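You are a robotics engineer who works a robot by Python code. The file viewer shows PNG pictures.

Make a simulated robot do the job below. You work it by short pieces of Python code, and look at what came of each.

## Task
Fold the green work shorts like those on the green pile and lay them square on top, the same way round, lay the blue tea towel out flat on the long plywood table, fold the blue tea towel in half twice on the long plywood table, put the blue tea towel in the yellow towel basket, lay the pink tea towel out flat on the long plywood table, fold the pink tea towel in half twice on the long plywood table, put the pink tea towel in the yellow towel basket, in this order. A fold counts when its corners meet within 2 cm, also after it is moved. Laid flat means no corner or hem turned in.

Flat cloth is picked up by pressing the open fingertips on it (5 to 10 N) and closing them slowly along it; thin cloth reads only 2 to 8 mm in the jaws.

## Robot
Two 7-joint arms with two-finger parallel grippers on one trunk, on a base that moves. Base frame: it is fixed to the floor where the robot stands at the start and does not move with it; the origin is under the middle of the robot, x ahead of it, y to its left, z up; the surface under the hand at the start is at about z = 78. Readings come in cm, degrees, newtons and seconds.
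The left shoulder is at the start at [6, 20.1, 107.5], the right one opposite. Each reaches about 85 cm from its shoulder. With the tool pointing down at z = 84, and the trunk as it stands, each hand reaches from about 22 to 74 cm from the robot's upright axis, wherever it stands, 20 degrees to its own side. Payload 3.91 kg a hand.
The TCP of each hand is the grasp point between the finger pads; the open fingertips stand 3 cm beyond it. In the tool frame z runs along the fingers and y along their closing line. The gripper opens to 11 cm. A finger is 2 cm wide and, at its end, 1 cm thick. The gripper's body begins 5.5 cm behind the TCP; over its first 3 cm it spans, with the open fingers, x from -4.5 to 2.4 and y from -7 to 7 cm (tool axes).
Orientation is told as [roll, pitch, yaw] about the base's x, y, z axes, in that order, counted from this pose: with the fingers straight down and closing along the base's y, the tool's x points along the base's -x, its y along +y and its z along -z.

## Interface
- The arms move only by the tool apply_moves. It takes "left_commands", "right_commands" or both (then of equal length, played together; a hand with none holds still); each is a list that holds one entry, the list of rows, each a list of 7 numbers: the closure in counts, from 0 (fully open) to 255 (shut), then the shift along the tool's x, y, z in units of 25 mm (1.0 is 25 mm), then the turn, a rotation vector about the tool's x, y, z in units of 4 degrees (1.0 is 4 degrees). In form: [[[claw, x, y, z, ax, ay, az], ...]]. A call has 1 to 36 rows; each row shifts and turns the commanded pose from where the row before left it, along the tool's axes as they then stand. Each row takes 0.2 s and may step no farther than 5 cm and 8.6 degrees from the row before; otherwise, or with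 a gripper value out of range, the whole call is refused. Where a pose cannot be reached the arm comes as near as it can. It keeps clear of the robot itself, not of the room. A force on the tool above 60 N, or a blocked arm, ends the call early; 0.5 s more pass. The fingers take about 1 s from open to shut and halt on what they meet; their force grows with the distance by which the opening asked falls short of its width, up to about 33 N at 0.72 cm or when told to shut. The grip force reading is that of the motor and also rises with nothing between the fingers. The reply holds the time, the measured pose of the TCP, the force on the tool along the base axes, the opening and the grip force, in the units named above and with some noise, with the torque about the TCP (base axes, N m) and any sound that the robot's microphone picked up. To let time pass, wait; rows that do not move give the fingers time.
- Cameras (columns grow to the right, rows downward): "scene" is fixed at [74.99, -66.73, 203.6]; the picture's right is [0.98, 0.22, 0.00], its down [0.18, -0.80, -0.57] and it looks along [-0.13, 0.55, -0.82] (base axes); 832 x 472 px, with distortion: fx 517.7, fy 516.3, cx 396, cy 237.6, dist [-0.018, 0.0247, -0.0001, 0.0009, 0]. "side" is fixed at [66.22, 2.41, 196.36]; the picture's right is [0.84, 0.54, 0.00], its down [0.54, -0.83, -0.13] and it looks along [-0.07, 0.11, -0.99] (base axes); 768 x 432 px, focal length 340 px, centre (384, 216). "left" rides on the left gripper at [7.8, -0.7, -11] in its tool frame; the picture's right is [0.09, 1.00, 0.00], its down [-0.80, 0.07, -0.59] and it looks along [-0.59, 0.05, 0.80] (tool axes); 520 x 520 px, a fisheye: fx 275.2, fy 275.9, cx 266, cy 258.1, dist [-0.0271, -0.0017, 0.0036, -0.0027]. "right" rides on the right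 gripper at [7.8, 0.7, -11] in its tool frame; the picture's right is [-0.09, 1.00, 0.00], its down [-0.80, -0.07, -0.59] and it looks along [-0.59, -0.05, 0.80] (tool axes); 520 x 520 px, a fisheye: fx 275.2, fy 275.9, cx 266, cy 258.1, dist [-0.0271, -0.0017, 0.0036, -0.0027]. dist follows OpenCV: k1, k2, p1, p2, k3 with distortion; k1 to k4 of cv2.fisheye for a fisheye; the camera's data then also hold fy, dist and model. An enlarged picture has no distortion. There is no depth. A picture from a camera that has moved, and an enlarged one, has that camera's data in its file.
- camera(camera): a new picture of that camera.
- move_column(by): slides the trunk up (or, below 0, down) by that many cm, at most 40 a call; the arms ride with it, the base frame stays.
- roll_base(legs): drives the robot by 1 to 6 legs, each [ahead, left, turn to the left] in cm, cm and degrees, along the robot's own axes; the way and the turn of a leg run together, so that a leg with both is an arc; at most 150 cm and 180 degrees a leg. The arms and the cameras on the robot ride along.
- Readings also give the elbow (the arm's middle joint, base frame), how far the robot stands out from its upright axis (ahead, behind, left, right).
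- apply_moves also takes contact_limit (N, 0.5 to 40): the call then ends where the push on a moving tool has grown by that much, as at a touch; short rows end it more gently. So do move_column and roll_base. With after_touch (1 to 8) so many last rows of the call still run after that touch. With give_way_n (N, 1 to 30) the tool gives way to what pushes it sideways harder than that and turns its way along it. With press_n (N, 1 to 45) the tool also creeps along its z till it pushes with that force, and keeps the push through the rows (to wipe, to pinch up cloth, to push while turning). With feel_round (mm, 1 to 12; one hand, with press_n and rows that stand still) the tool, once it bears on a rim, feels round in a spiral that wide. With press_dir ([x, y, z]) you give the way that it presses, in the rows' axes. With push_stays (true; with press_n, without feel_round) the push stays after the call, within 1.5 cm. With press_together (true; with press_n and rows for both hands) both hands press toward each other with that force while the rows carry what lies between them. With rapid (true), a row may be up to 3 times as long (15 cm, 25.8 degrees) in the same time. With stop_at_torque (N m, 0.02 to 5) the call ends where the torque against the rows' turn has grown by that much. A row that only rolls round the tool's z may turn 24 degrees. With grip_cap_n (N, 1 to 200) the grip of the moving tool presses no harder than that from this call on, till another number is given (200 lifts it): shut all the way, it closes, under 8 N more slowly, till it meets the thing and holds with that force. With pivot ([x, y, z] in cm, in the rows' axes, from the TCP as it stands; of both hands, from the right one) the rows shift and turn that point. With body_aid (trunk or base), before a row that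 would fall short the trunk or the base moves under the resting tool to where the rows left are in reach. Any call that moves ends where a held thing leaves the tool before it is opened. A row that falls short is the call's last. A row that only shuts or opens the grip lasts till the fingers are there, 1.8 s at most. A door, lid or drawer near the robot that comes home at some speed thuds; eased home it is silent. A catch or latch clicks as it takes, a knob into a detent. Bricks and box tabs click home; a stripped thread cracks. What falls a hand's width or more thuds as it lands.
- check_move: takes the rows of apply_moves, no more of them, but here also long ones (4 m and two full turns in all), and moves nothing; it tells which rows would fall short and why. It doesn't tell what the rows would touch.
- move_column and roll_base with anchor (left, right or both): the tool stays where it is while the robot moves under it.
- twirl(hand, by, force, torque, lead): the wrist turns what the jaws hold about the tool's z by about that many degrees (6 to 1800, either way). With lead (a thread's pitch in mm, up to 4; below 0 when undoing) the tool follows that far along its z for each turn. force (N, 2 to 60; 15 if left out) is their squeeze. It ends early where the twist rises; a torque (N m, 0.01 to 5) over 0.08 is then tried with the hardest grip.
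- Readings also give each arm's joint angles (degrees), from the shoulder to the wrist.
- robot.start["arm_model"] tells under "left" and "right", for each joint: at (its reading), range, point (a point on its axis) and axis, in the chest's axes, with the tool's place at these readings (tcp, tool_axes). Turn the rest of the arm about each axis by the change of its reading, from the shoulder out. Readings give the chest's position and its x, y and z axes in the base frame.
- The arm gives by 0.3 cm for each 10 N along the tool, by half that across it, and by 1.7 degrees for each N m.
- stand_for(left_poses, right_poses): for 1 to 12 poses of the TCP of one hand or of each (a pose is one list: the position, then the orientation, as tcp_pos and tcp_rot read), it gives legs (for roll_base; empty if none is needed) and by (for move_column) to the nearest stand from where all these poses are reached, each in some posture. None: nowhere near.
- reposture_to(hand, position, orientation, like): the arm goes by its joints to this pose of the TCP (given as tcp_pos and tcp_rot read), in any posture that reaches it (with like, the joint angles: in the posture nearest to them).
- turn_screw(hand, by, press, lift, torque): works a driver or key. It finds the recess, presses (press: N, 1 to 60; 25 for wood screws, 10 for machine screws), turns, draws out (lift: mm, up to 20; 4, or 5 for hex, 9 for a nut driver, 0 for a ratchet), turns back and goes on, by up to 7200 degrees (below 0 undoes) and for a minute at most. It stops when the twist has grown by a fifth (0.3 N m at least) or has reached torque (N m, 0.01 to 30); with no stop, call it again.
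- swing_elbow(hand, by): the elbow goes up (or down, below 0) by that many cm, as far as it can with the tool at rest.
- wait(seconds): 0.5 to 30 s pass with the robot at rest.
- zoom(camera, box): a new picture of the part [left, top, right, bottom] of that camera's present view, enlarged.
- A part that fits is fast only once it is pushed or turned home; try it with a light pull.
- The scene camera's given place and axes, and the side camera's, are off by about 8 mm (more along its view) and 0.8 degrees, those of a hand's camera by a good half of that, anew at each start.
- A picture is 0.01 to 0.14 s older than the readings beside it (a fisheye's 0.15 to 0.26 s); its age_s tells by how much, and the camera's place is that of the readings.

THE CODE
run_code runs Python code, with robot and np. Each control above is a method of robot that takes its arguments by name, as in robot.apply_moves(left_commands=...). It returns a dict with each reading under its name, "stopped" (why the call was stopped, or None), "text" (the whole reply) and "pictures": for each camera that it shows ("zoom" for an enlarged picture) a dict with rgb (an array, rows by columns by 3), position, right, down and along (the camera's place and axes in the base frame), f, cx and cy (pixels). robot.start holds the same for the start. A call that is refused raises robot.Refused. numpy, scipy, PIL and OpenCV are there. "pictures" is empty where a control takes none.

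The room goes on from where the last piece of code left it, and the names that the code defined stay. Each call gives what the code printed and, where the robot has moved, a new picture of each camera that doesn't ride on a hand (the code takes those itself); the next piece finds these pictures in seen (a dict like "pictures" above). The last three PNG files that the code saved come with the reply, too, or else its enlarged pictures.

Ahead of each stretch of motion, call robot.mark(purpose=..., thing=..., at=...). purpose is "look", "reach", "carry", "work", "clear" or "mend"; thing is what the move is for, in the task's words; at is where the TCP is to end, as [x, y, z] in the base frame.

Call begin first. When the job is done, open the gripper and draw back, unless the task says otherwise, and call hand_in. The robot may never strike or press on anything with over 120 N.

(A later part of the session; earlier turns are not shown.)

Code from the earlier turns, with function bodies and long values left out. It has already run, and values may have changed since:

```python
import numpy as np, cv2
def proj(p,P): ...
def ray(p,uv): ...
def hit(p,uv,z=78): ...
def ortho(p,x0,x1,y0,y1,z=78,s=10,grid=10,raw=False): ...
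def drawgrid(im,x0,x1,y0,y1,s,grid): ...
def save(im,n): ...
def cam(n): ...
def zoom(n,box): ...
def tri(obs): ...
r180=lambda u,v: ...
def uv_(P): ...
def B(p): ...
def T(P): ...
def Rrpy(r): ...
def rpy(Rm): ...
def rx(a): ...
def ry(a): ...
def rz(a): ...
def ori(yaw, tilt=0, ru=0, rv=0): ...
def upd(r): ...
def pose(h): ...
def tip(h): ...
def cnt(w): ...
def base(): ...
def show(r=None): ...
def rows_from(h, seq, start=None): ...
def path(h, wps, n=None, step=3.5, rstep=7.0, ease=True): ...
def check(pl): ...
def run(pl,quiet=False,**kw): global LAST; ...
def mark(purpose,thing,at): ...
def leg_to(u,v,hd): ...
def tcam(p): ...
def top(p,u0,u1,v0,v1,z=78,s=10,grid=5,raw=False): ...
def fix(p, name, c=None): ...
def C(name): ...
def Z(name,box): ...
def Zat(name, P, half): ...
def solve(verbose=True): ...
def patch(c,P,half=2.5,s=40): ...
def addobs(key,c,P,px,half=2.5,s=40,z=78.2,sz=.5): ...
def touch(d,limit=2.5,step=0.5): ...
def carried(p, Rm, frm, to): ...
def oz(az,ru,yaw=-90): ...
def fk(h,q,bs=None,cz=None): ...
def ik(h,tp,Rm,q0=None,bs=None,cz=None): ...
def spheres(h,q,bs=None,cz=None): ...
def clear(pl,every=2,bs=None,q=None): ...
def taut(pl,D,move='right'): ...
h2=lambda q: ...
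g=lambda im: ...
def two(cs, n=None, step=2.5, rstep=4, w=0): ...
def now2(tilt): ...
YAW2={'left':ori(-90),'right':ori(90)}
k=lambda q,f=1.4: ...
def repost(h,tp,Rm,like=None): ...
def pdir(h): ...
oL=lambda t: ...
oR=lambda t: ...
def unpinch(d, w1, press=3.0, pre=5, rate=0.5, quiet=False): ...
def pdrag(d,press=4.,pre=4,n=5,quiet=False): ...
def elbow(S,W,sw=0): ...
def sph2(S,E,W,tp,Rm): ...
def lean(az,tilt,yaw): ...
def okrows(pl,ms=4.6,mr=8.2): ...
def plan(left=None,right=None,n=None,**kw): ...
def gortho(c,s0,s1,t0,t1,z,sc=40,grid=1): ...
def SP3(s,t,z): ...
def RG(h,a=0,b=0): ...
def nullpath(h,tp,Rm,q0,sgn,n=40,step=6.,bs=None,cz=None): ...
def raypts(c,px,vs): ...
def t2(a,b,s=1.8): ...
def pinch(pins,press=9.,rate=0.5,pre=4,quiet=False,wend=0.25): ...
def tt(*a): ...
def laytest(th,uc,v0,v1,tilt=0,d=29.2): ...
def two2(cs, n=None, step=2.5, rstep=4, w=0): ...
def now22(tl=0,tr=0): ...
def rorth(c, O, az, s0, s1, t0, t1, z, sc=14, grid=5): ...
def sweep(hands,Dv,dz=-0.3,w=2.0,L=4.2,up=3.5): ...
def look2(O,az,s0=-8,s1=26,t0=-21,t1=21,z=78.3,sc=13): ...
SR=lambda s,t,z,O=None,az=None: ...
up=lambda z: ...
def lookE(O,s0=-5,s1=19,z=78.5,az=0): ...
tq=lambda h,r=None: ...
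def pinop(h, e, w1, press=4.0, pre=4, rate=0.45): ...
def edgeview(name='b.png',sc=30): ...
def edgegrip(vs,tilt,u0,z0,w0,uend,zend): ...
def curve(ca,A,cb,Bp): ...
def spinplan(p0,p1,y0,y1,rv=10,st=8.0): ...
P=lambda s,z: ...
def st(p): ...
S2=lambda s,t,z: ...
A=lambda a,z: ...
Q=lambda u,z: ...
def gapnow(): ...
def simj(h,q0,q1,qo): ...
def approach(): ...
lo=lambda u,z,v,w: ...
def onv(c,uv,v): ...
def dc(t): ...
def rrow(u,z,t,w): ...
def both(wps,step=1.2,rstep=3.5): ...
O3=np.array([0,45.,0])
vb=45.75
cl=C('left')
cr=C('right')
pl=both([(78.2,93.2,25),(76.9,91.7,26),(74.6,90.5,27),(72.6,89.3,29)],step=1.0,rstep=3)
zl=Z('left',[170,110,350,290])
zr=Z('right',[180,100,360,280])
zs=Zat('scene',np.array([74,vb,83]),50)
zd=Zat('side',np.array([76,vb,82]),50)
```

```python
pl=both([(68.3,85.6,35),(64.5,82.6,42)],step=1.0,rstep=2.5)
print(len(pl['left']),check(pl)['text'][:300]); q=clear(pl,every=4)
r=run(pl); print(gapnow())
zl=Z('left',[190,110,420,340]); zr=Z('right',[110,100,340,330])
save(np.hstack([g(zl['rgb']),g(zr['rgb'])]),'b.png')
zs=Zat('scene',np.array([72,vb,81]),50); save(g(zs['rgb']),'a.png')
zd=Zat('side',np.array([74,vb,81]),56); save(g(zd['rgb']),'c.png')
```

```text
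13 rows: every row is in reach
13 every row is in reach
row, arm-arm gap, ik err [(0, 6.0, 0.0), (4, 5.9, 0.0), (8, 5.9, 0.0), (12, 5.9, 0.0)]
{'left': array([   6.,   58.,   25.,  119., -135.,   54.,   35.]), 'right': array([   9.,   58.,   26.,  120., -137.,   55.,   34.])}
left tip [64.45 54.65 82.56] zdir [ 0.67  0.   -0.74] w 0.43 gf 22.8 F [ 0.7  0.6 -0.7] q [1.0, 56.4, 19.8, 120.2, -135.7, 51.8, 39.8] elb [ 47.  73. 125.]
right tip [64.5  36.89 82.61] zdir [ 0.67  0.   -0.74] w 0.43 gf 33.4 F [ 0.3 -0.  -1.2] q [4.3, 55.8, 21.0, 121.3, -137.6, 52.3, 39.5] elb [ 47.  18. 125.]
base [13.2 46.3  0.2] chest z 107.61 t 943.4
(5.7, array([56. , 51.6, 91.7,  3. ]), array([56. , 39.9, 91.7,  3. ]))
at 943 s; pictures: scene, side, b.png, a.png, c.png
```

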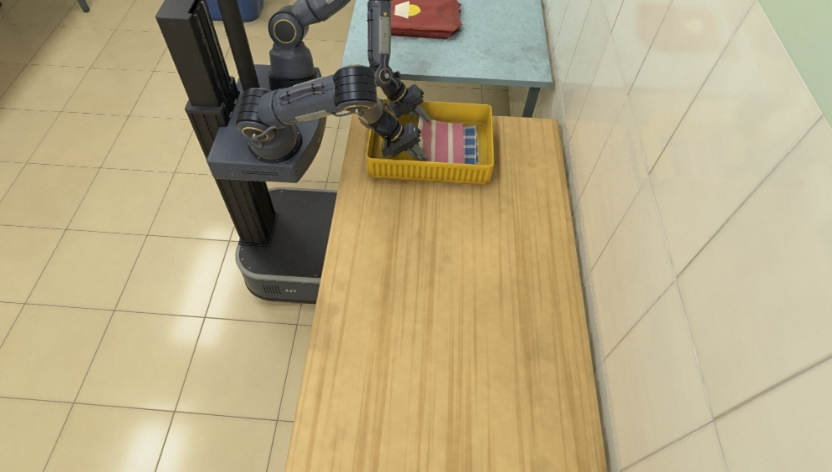

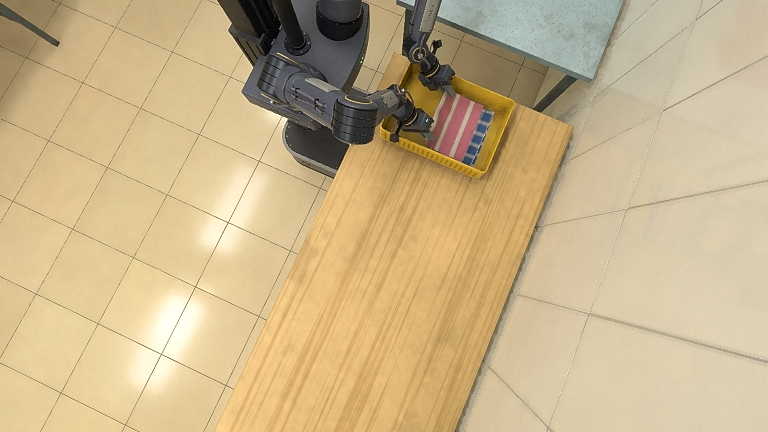

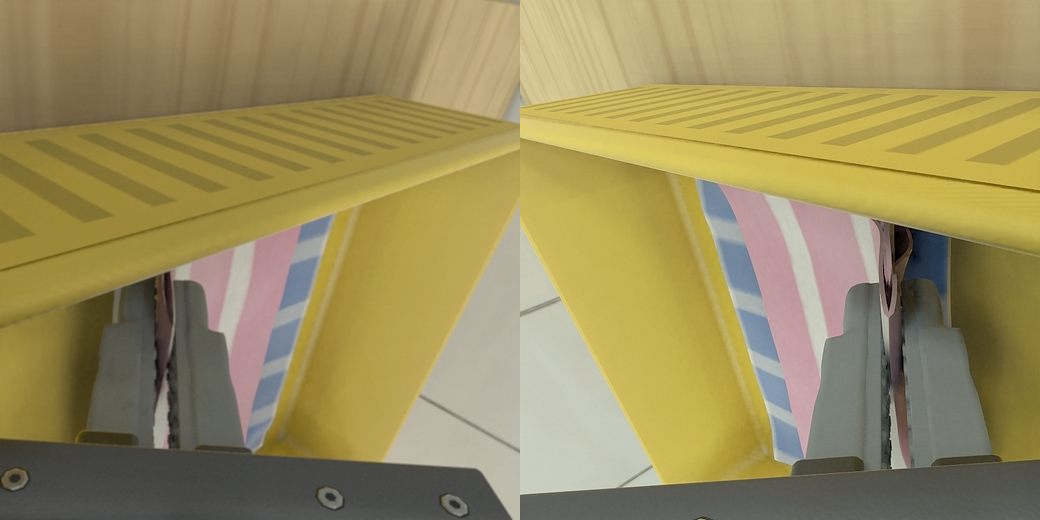

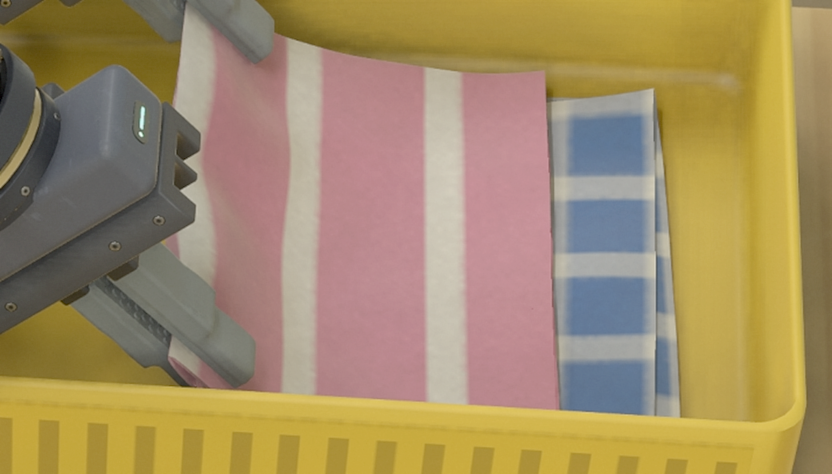

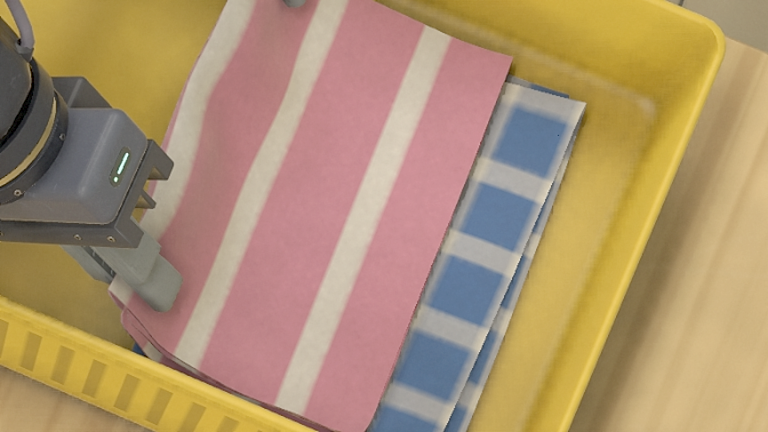

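```python
z1=Zat('side',np.array([76,35.5,79.3]),22); z2=Zat('side',np.array([76,56.5,79.3]),22)
save(np.hstack([g(z1['rgb']),g(z2['rgb'])]),'a.png')
z3=Zat('scene',np.array([75,56,79.3]),24); save(g(z3['rgb']),'b.png')
zd=Zat('side',np.array([72,vb,81]),70)
save(rorth(zd,O3,0,58,86,-15,15,79.4,sc=26,grid=2),'c.png')
```

```text
at 943 s; pictures: a.png, b.png, c.png
```

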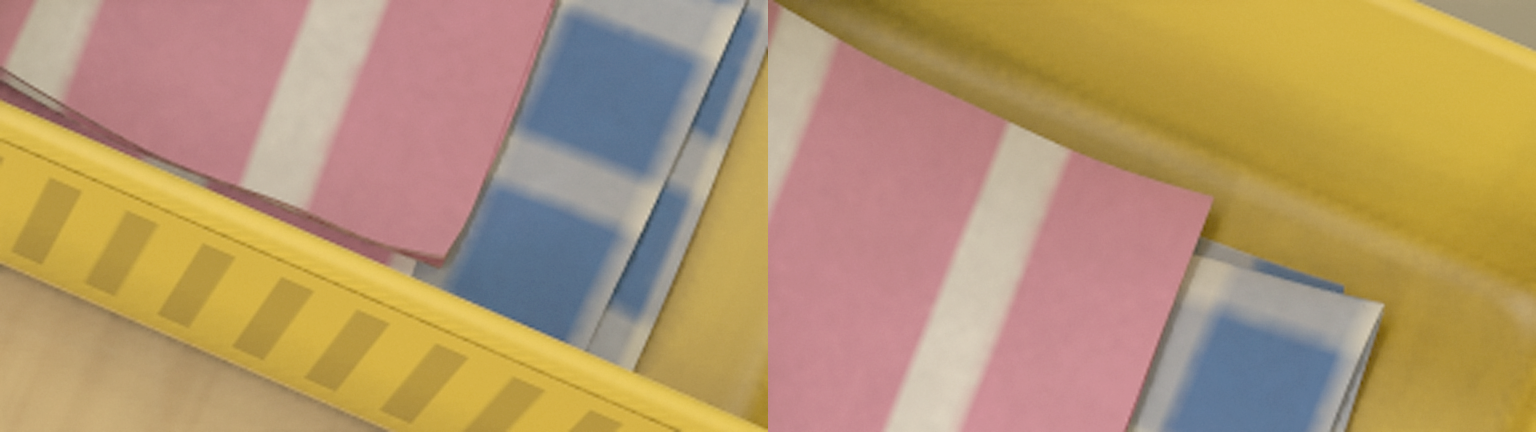

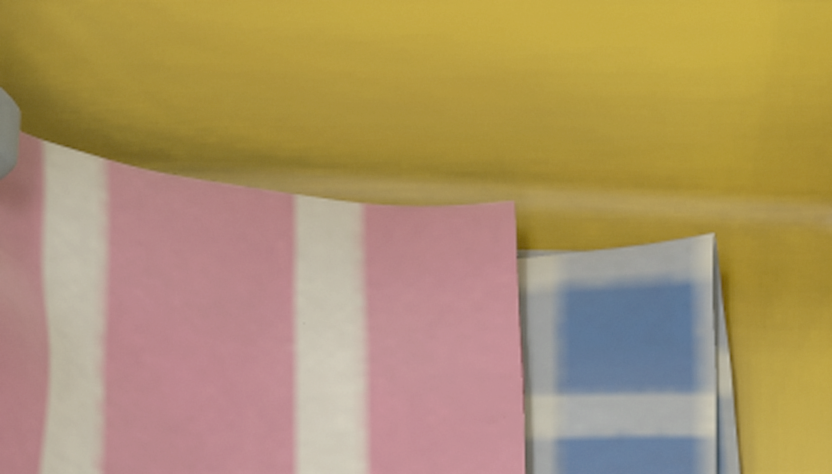

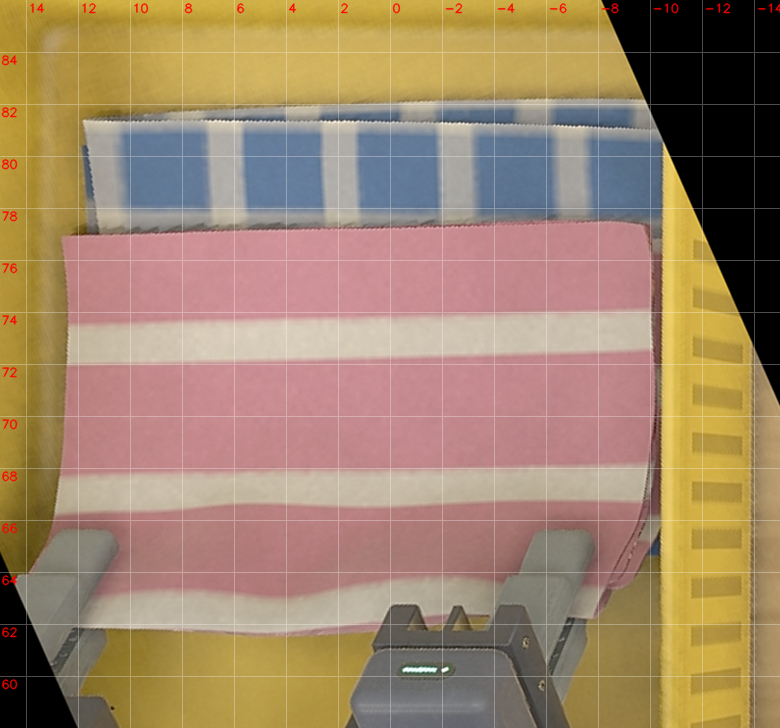

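```python
seq=[(0,0,42),(0.1,-.05,41),(0.3,-.1,39),(0.8,-.2,36),(1.5,-.3,32),(2.4,-.4,28),(3.3,-.45,25),(4.1,-.3,22),(4.6,.8,19),(4.7,2.6,16),(4.5,4.8,13),(3.8,7.2,10),(2.6,9.6,7),(1.0,11.6,4),(-.8,13.0,2),(-2.2,13.8,.7),(-2.8,14.1,0)]
pl={}
for h in('left','right'):
    p=tip(h); pl[h]=[(p+np.array([-a,0,b]),ry(-t)@YAW2[h],2.0 if i<9 else min(2+(i-8)*0.8,6)) for i,(a,b,t) in enumerate(seq)]
for (p,Rq,w),(a,b,t) in zip(pl['left'],seq):
    d_,c_=dc(t); f=p-d_*8.5-c_*7; rr=p-d_*11.5-c_*7; lo_=p-c_*(w/2+1)
    print(np.round(p[[0,2]],1),t,'front',np.round(f[[0,2]],1),'rear',np.round(rr[[0,2]],1),'finger',np.round(lo_[[0,2]],1))
print(check(pl)['text'][:300]); q=clear(pl,every=3)
```

```text
[64.4 82.6] 42 front [53.6 84.2] rear [51.6 86.4] finger [63.  81.2]
[64.3 82.5] 41 front [53.5 84.3] rear [51.5 86.6] finger [62.8 81.2]
[64.1 82.5] 39 front [53.4 84.7] rear [51.5 87. ] finger [62.6 81.2]
[63.6 82.4] 36 front [53.  85.1] rear [51.2 87.5] finger [62.  81.2]
[62.9 82.3] 32 front [52.5 85.8] rear [50.9 88.3] finger [61.3 81.2]
[62.  82.2] 28 front [51.9 86.4] rear [50.5 89. ] finger [60.3 81.2]
[61.1 82.1] 25 front [51.2 86.9] rear [49.9 89.6] finger [59.3 81.3]
[60.3 82.3] 22 front [50.7 87.5] rear [49.6 90.3] finger [58.5 81.5]
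[59.8 83.4] 19 front [50.5 89.1] rear [49.5 92. ] finger [58.  82.7]
[59.7 85.2] 16 front [50.7 91.4] rear [49.9 94.3] finger [57.4 84.5]
[59.9 87.4] 13 front [51.2 94.1] rear [50.5 97. ] finger [57.2 86.7]
[60.6 89.8] 10 front [52.3 96.9] rear [51.8 99.9] finger [57.5 89.2]
[61.8 92.2] 7 front [53.9 99.7] rear [ 53.5 102.7] finger [58.3 91.7]
[63.4 94.2] 4 front [ 55.9 102.1] rear [ 55.7 105.1] finger [59.5 93.9]
[65.2 95.6] 2 front [ 58.  103.8] rear [ 57.9 106.8] finger [61.3 95.4]
[66.6 96.4] 0.7 front [ 59.5 104.8] rear [ 59.5 107.8] finger [62.7 96.3]
[67.2 96.7] 0 front [ 60.2 105.2] rear [ 60.2 108.2] finger [63.2 96.7]
17 rows: every row is in reach
every row is in reach
row, arm-arm gap, ik err [(0, 5.8, 0.0), (3, 5.8, 0.0), (6, 5.8, 0.0), (9, 5.8, 0.0), (12, 5.8, 0.0), (15, 5.8, 0.0), (16, 5.8, 0.0)]
{'left': array([  7.,  53.,  44.,  76., -53.,  80., -45.]), 'right': array([  9.,  52.,  45.,  77., -53.,  80., -45.])}
at 943 s; pictures: scene, side
```

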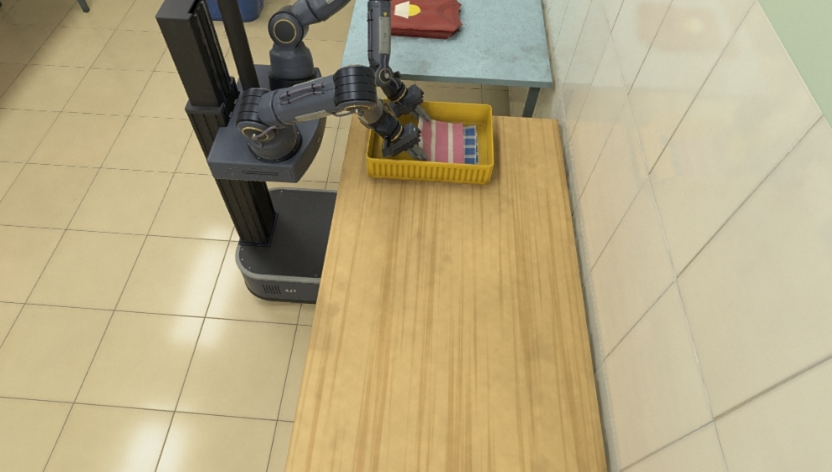

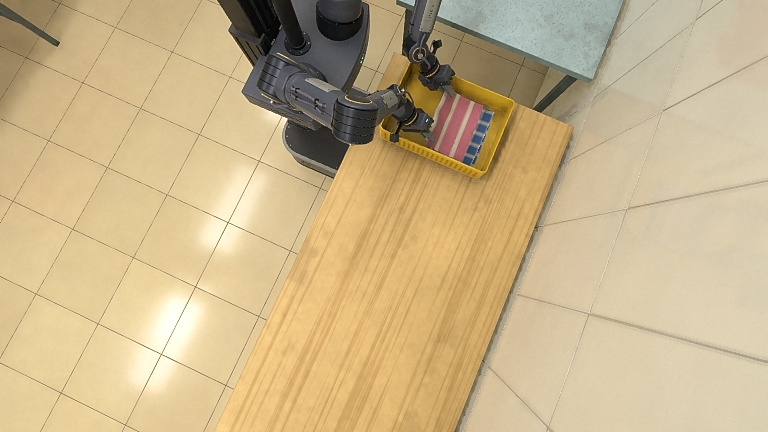

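```python
seq=[(0,0,42),(0,-.05,42),(0.1,-.1,41.5),(0.4,-.2,39.5),(1.0,-.3,36.5),(1.8,-.4,32.5),(2.8,-.5,28.5),(3.8,-.5,25),(4.7,-.3,22),(5.2,.8,19),(5.3,2.6,16),(5.1,4.8,13),(4.3,7.2,10),(3.0,9.6,7),(1.2,11.6,4),(-.8,13.0,2),(-2.4,13.8,.7),(-3.0,14.1,0)]
pl={}
for h,sg in(('left',1),('right',-1)):
    p=tip(h); pl[h]=[(p+np.array([-a,sg*max(0,i-11)*0.55,b]),ry(-t)@YAW2[h],2.0 if i<11 else min(2+(i-10)*1.3,11)) for i,(a,b,t) in enumerate(seq)]
print(check(pl)['text'][:200])
mark('clear','pink tea towel',pl['left'][-1][0]+up(3))
r=run(pl)
cl=C('left');cr=C('right')
save(np.hstack([g(cl['rgb']),g(cr['rgb'])]),'b.png')
save(np.hstack([rorth(cl,O3,0,58,86,0,16,79.3,sc=26,grid=2),rorth(cr,O3,0,58,86,-16,0,79.3,sc=26,grid=2)]),'c.png')
zs=Zat('scene',np.array([70,vb,81]),56); save(g(zs['rgb']),'a.png')
```

```text
18 rows: every row is in reach
every row is in reach
left tip [67.37 58.02 96.69] zdir [ 0.01 -0.   -1.  ] w 11.0 gf 0.0 F [-0.1 -0.8  0.3] q [6.0, 46.4, 34.5, 79.2, -45.2, 74.2, -50.8] elb [ 44.  77. 129.]
right tip [67.5  33.57 96.7 ] zdir [-0.01 -0.   -1.  ] w 11.0 gf 0.1 F [ 0.4 -0.1 -0.5] q [7.5, 46.0, 34.5, 79.0, -44.9, 74.8, -52.5] elb [ 43.  15. 129.]
base [13.1 46.3  0.2] chest z 107.61 t 947.5
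at 947 s; pictures: scene, side, b.png, c.png, a.png
```

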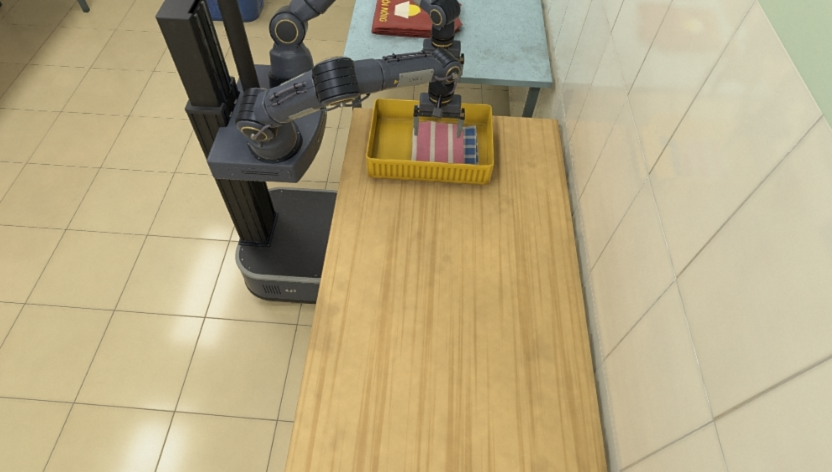

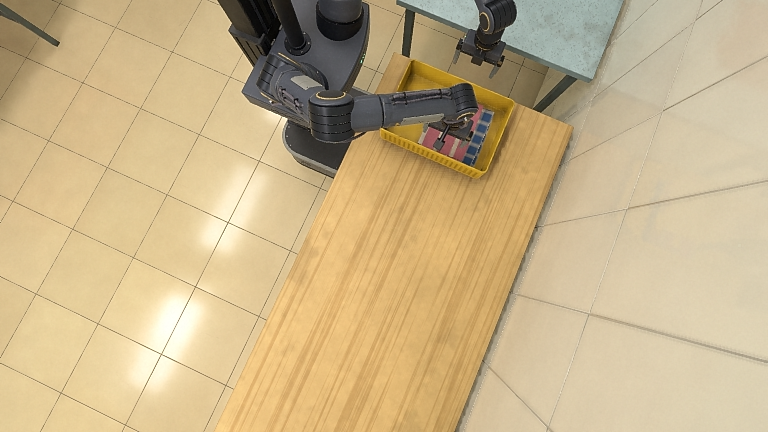

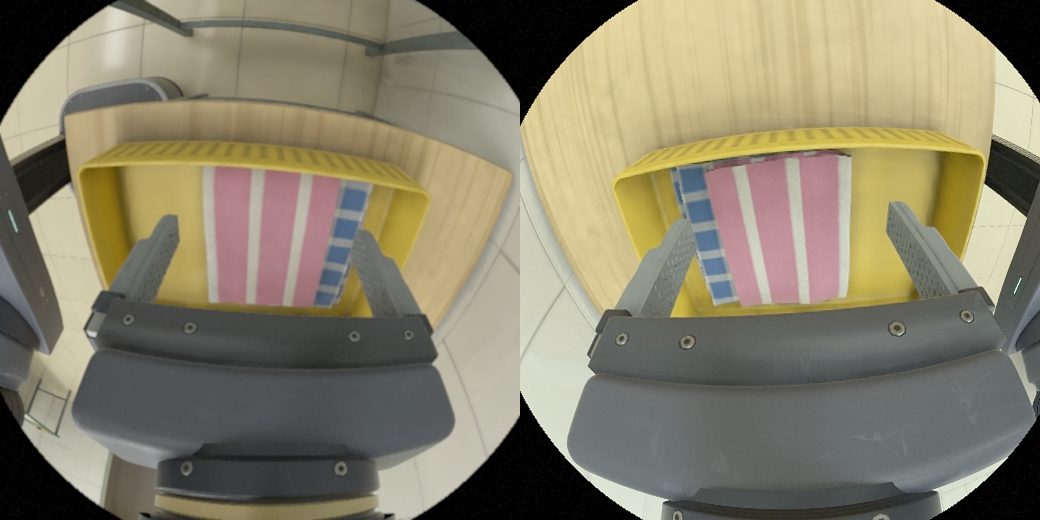

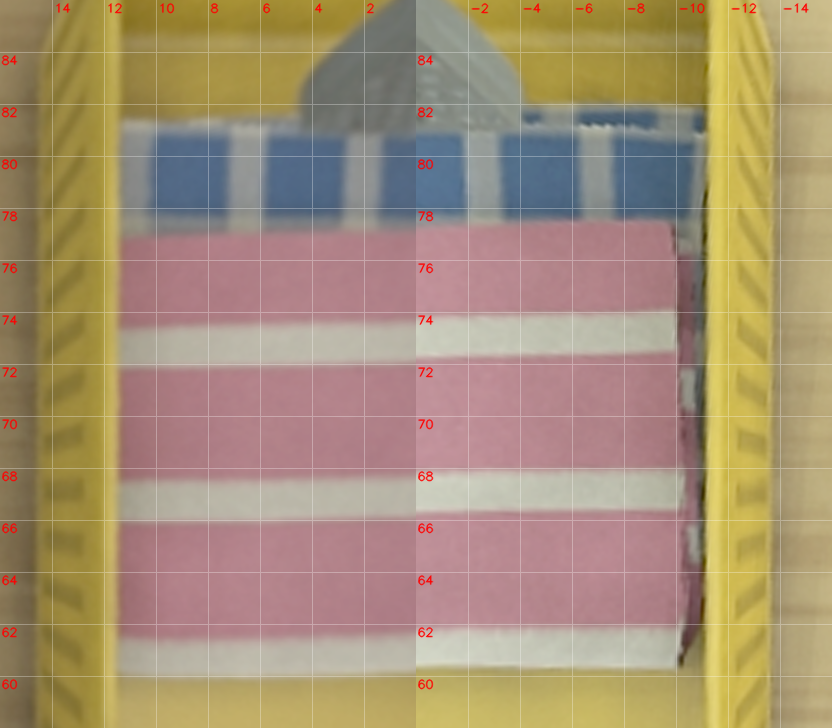

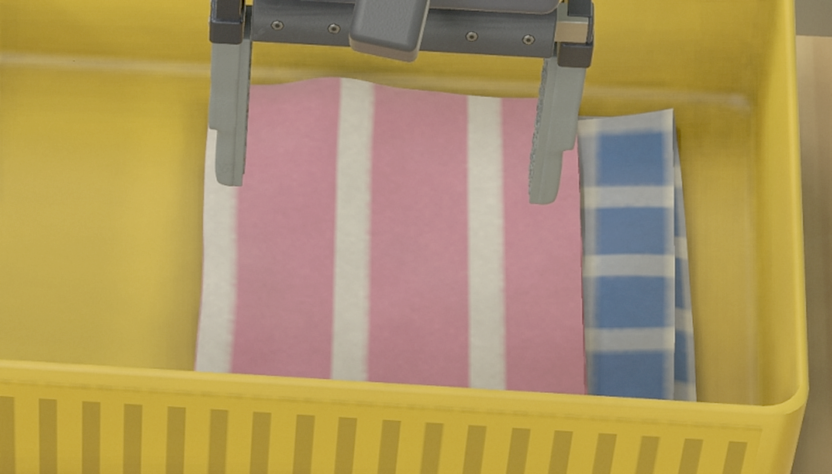

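```python
zr1=Zat('right',np.array([77.5,35.2,79.3]),28); zr2=Zat('right',np.array([77,57,79.5]),26)
save(np.hstack([g(zr1['rgb']),g(zr2['rgb'])]),'b.png')
zs=Zat('side',np.array([77,56.5,79.3]),22); zs2=Zat('side',np.array([78,35.5,79.3]),22)
save(np.hstack([g(zs['rgb']),g(zs2['rgb'])]),'c.png')
s0=robot.start['pictures']['scene']['rgb']; s1=C('scene')['rgb']
save(np.vstack([s0,s1]),'a.png')
```

```text
at 947 s; pictures: b.png, c.png, a.png
```

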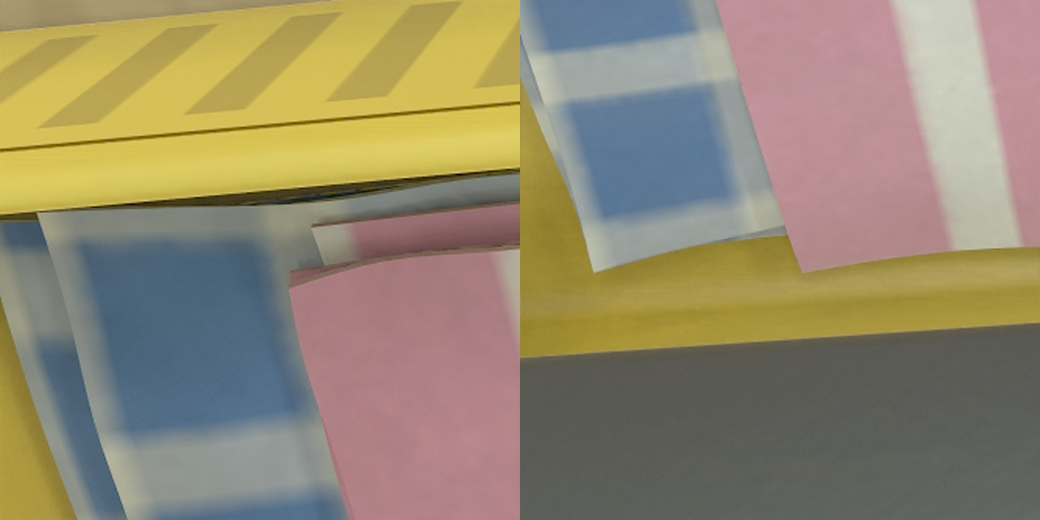

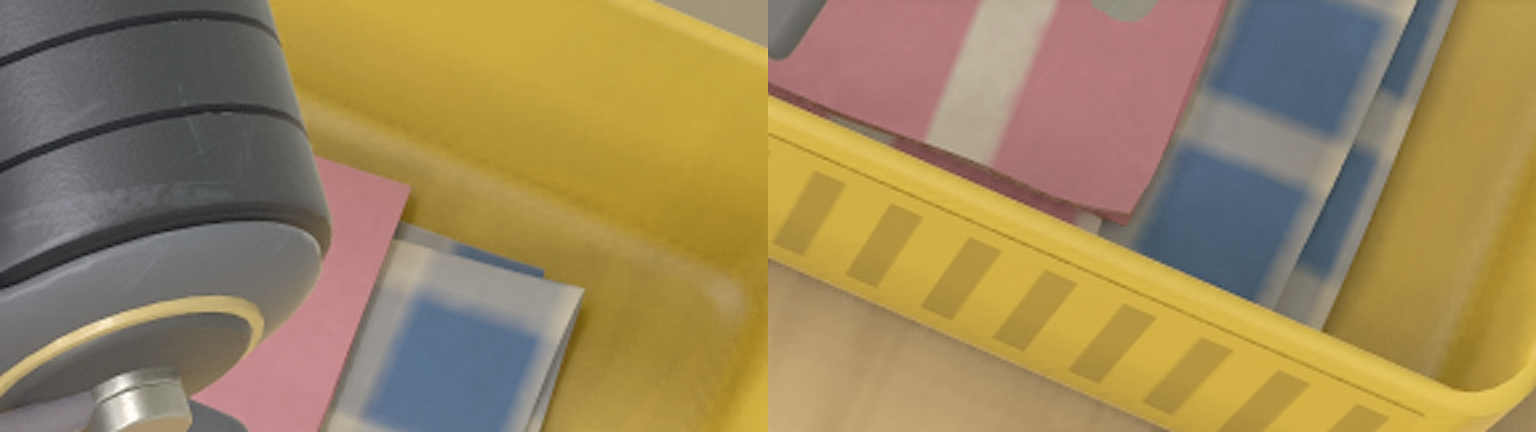

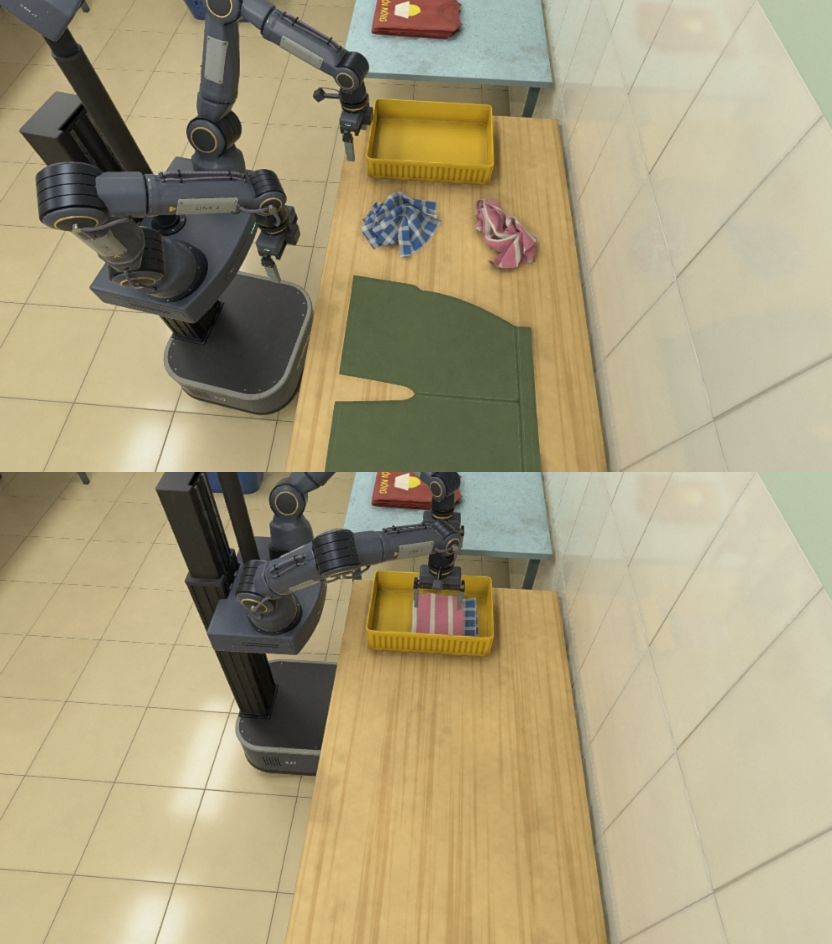

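```python
a=hit(zr1,(290,289),79.6); b=hit(zr1,(289,273),79.45); c=hit(zr1,(311,226),79.1)
print('pink hem corners',np.round([a,b,c],2),np.linalg.norm(a-c).round(2))
zl1=Zat('left',np.array([81,56.3,79]),24); zl2=Zat('left',np.array([81,35,79]),24)
save(np.hstack([g(zl1['rgb']),g(zl2['rgb'])]),'b.png')
print('blue top-left',tri([(zs,(584,288)),(zr2,(74,272))]), 'pink top-left',tri([(zs,(410,185)),(zr2,(283,272))]))
for z in (78.55,78.7): print('blue low-left',hit(zs,(543,269),z))
for z in (79.0,79.5,80): print('blue top-left at',z,hit(zs,(584,288),z))
z3=Zat('scene',np.array([79,56,79.3]),20); save(g(z3['rgb']),'a.png')
```

```text
pink hem corners [[77.27 35.29 79.6 ]
 [77.27 35.09 79.45]
 [76.85 34.52 79.1 ]] 1.01
blue top-left (array([81.3546491 , 56.67585046, 79.73912361]), [0.06, 0.06]) pink top-left (array([76.89514969, 57.55834315, 79.35573599]), [0.04, 0.04])
blue low-left [80.53087755 57.33650896 78.55      ]
blue low-left [80.51235359 57.2541271  78.7       ]
blue top-left at 79.0 [81.49559395 57.04329786 79.        ]
blue top-left at 79.5 [81.42952145 56.76888697 79.5       ]
blue top-left at 80 [81.36344895 56.49447608 80.        ]
at 947 s; pictures: b.png, a.png
```

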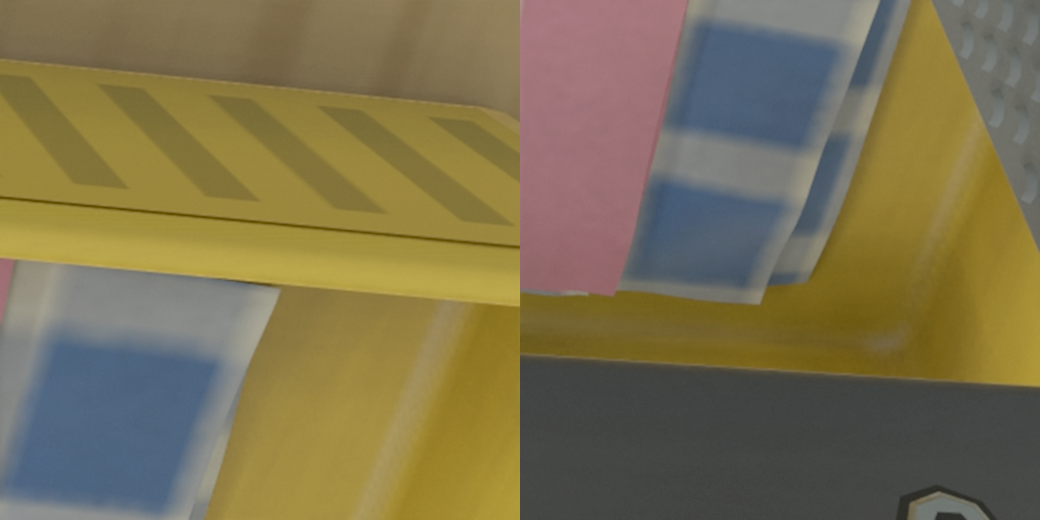

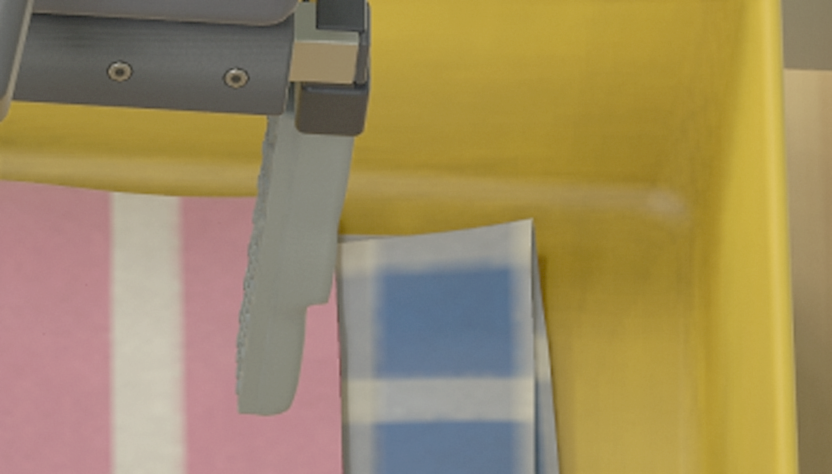

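```python
print('blue top-left',tri([(zs,(584,288)),(zr2,(74,272)),(zl1,(279,288))]))
print('blue hem corners',np.round([hit(zl2,(241,304),79.0),hit(zl2,(286,282),78.6)],2))
pl=plan(left=[(np.array([45,62,103.]),None,11)],right=[(np.array([45,30,103.]),None,11)],step=3)
print(check(pl)['text'][:200])
mark('clear','pink tea towel',[45,62,106])
r=run(pl)
r=upd(robot.wait(seconds=1.0))
zs_=Zat('scene',np.array([67,vb,81]),75); zd_=Zat('side',np.array([67,vb,81]),90)
h=min(zs_['rgb'].shape[0],zd_['rgb'].shape[0])
save(np.hstack([g(zs_['rgb'])[:h],g(zd_['rgb'])[:h]]),'a.png')
cl=C('left');cr=C('right')
save(np.hstack([g(cl['rgb']),g(cr['rgb'])]),'b.png')
```

```text
blue top-left (array([81.2686906 , 56.51963117, 79.91501213]), [0.11, 0.04, 0.08])
blue hem corners [[81.08 33.5  79.  ]
 [82.15 33.92 78.6 ]]
10 rows: every row is in reach
every row is in reach
left tip [ 45.07  61.95 103.02] zdir [ 0.01 -0.   -1.  ] w 11.0 gf 0.0 F [-0.4 -0.4 -0.3] q [20.3, 4.5, 45.2, 120.8, -23.5, 66.4, -53.6] elb [ 22.  79. 139.]
right tip [ 45.03  30.12 102.85] zdir [-0. -0. -1.] w 11.0 gf 0.1 F [ 0.3 -0.2 -0.5] q [21.5, 3.9, 44.8, 121.1, -23.2, 66.4, -55.2] elb [ 22.  14. 139.]
base [13.2 46.3  0.2] chest z 107.53 t 950.0
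at 951 s; pictures: scene, side, a.png, b.png
```

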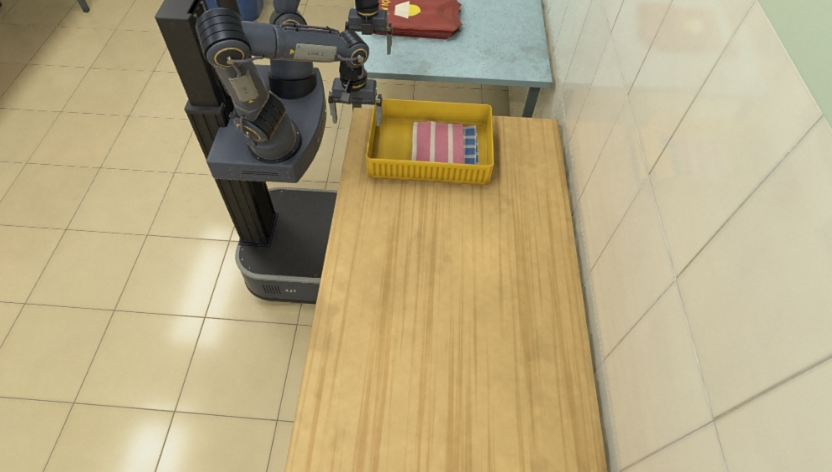

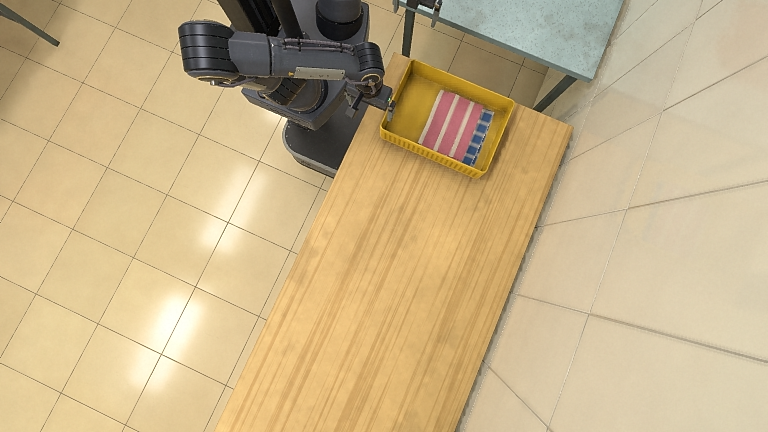

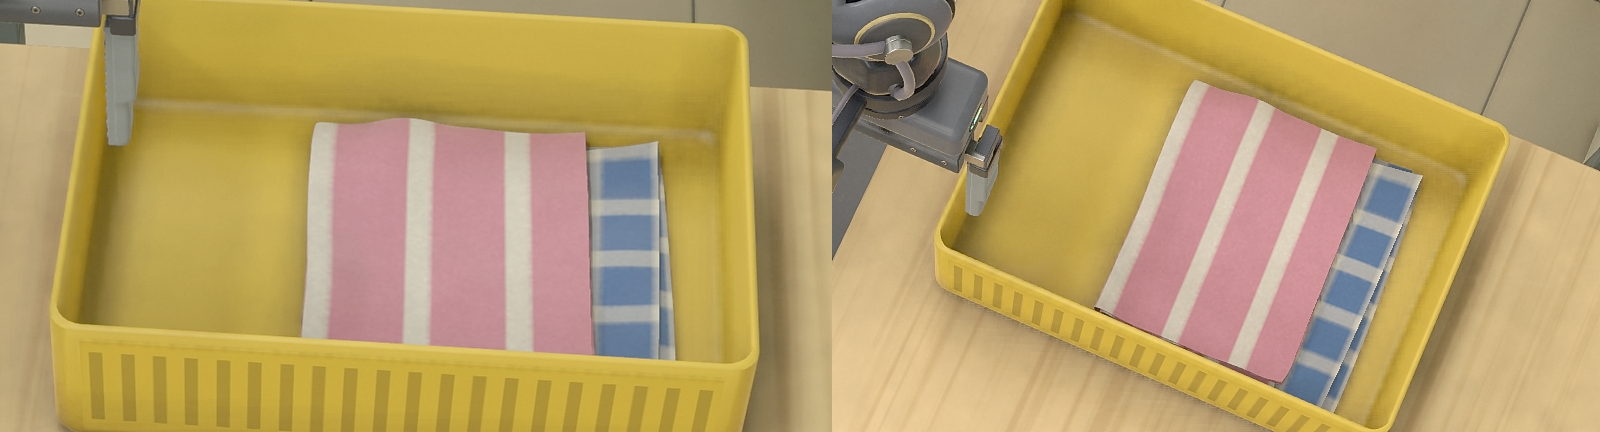

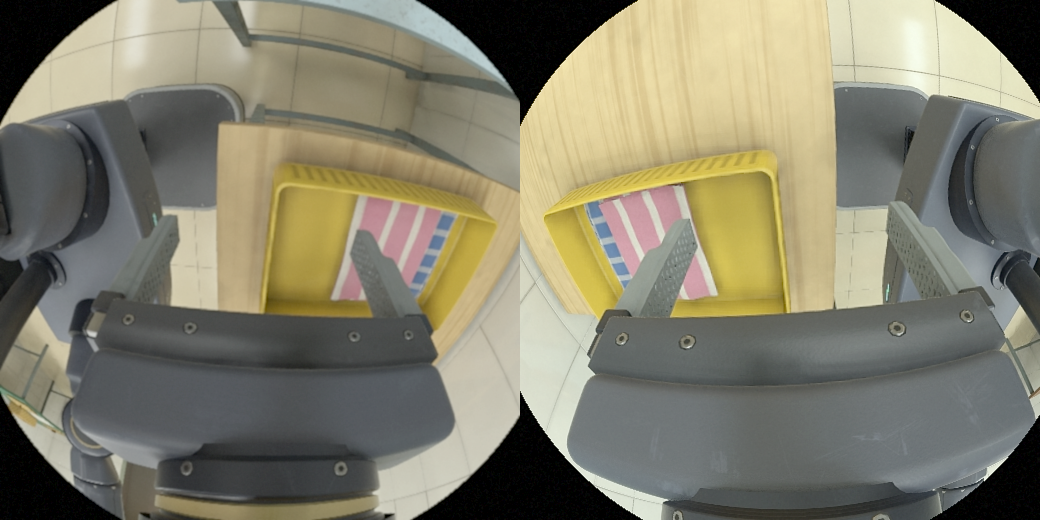

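Request:
hand_in()

```text
Handed in.
```

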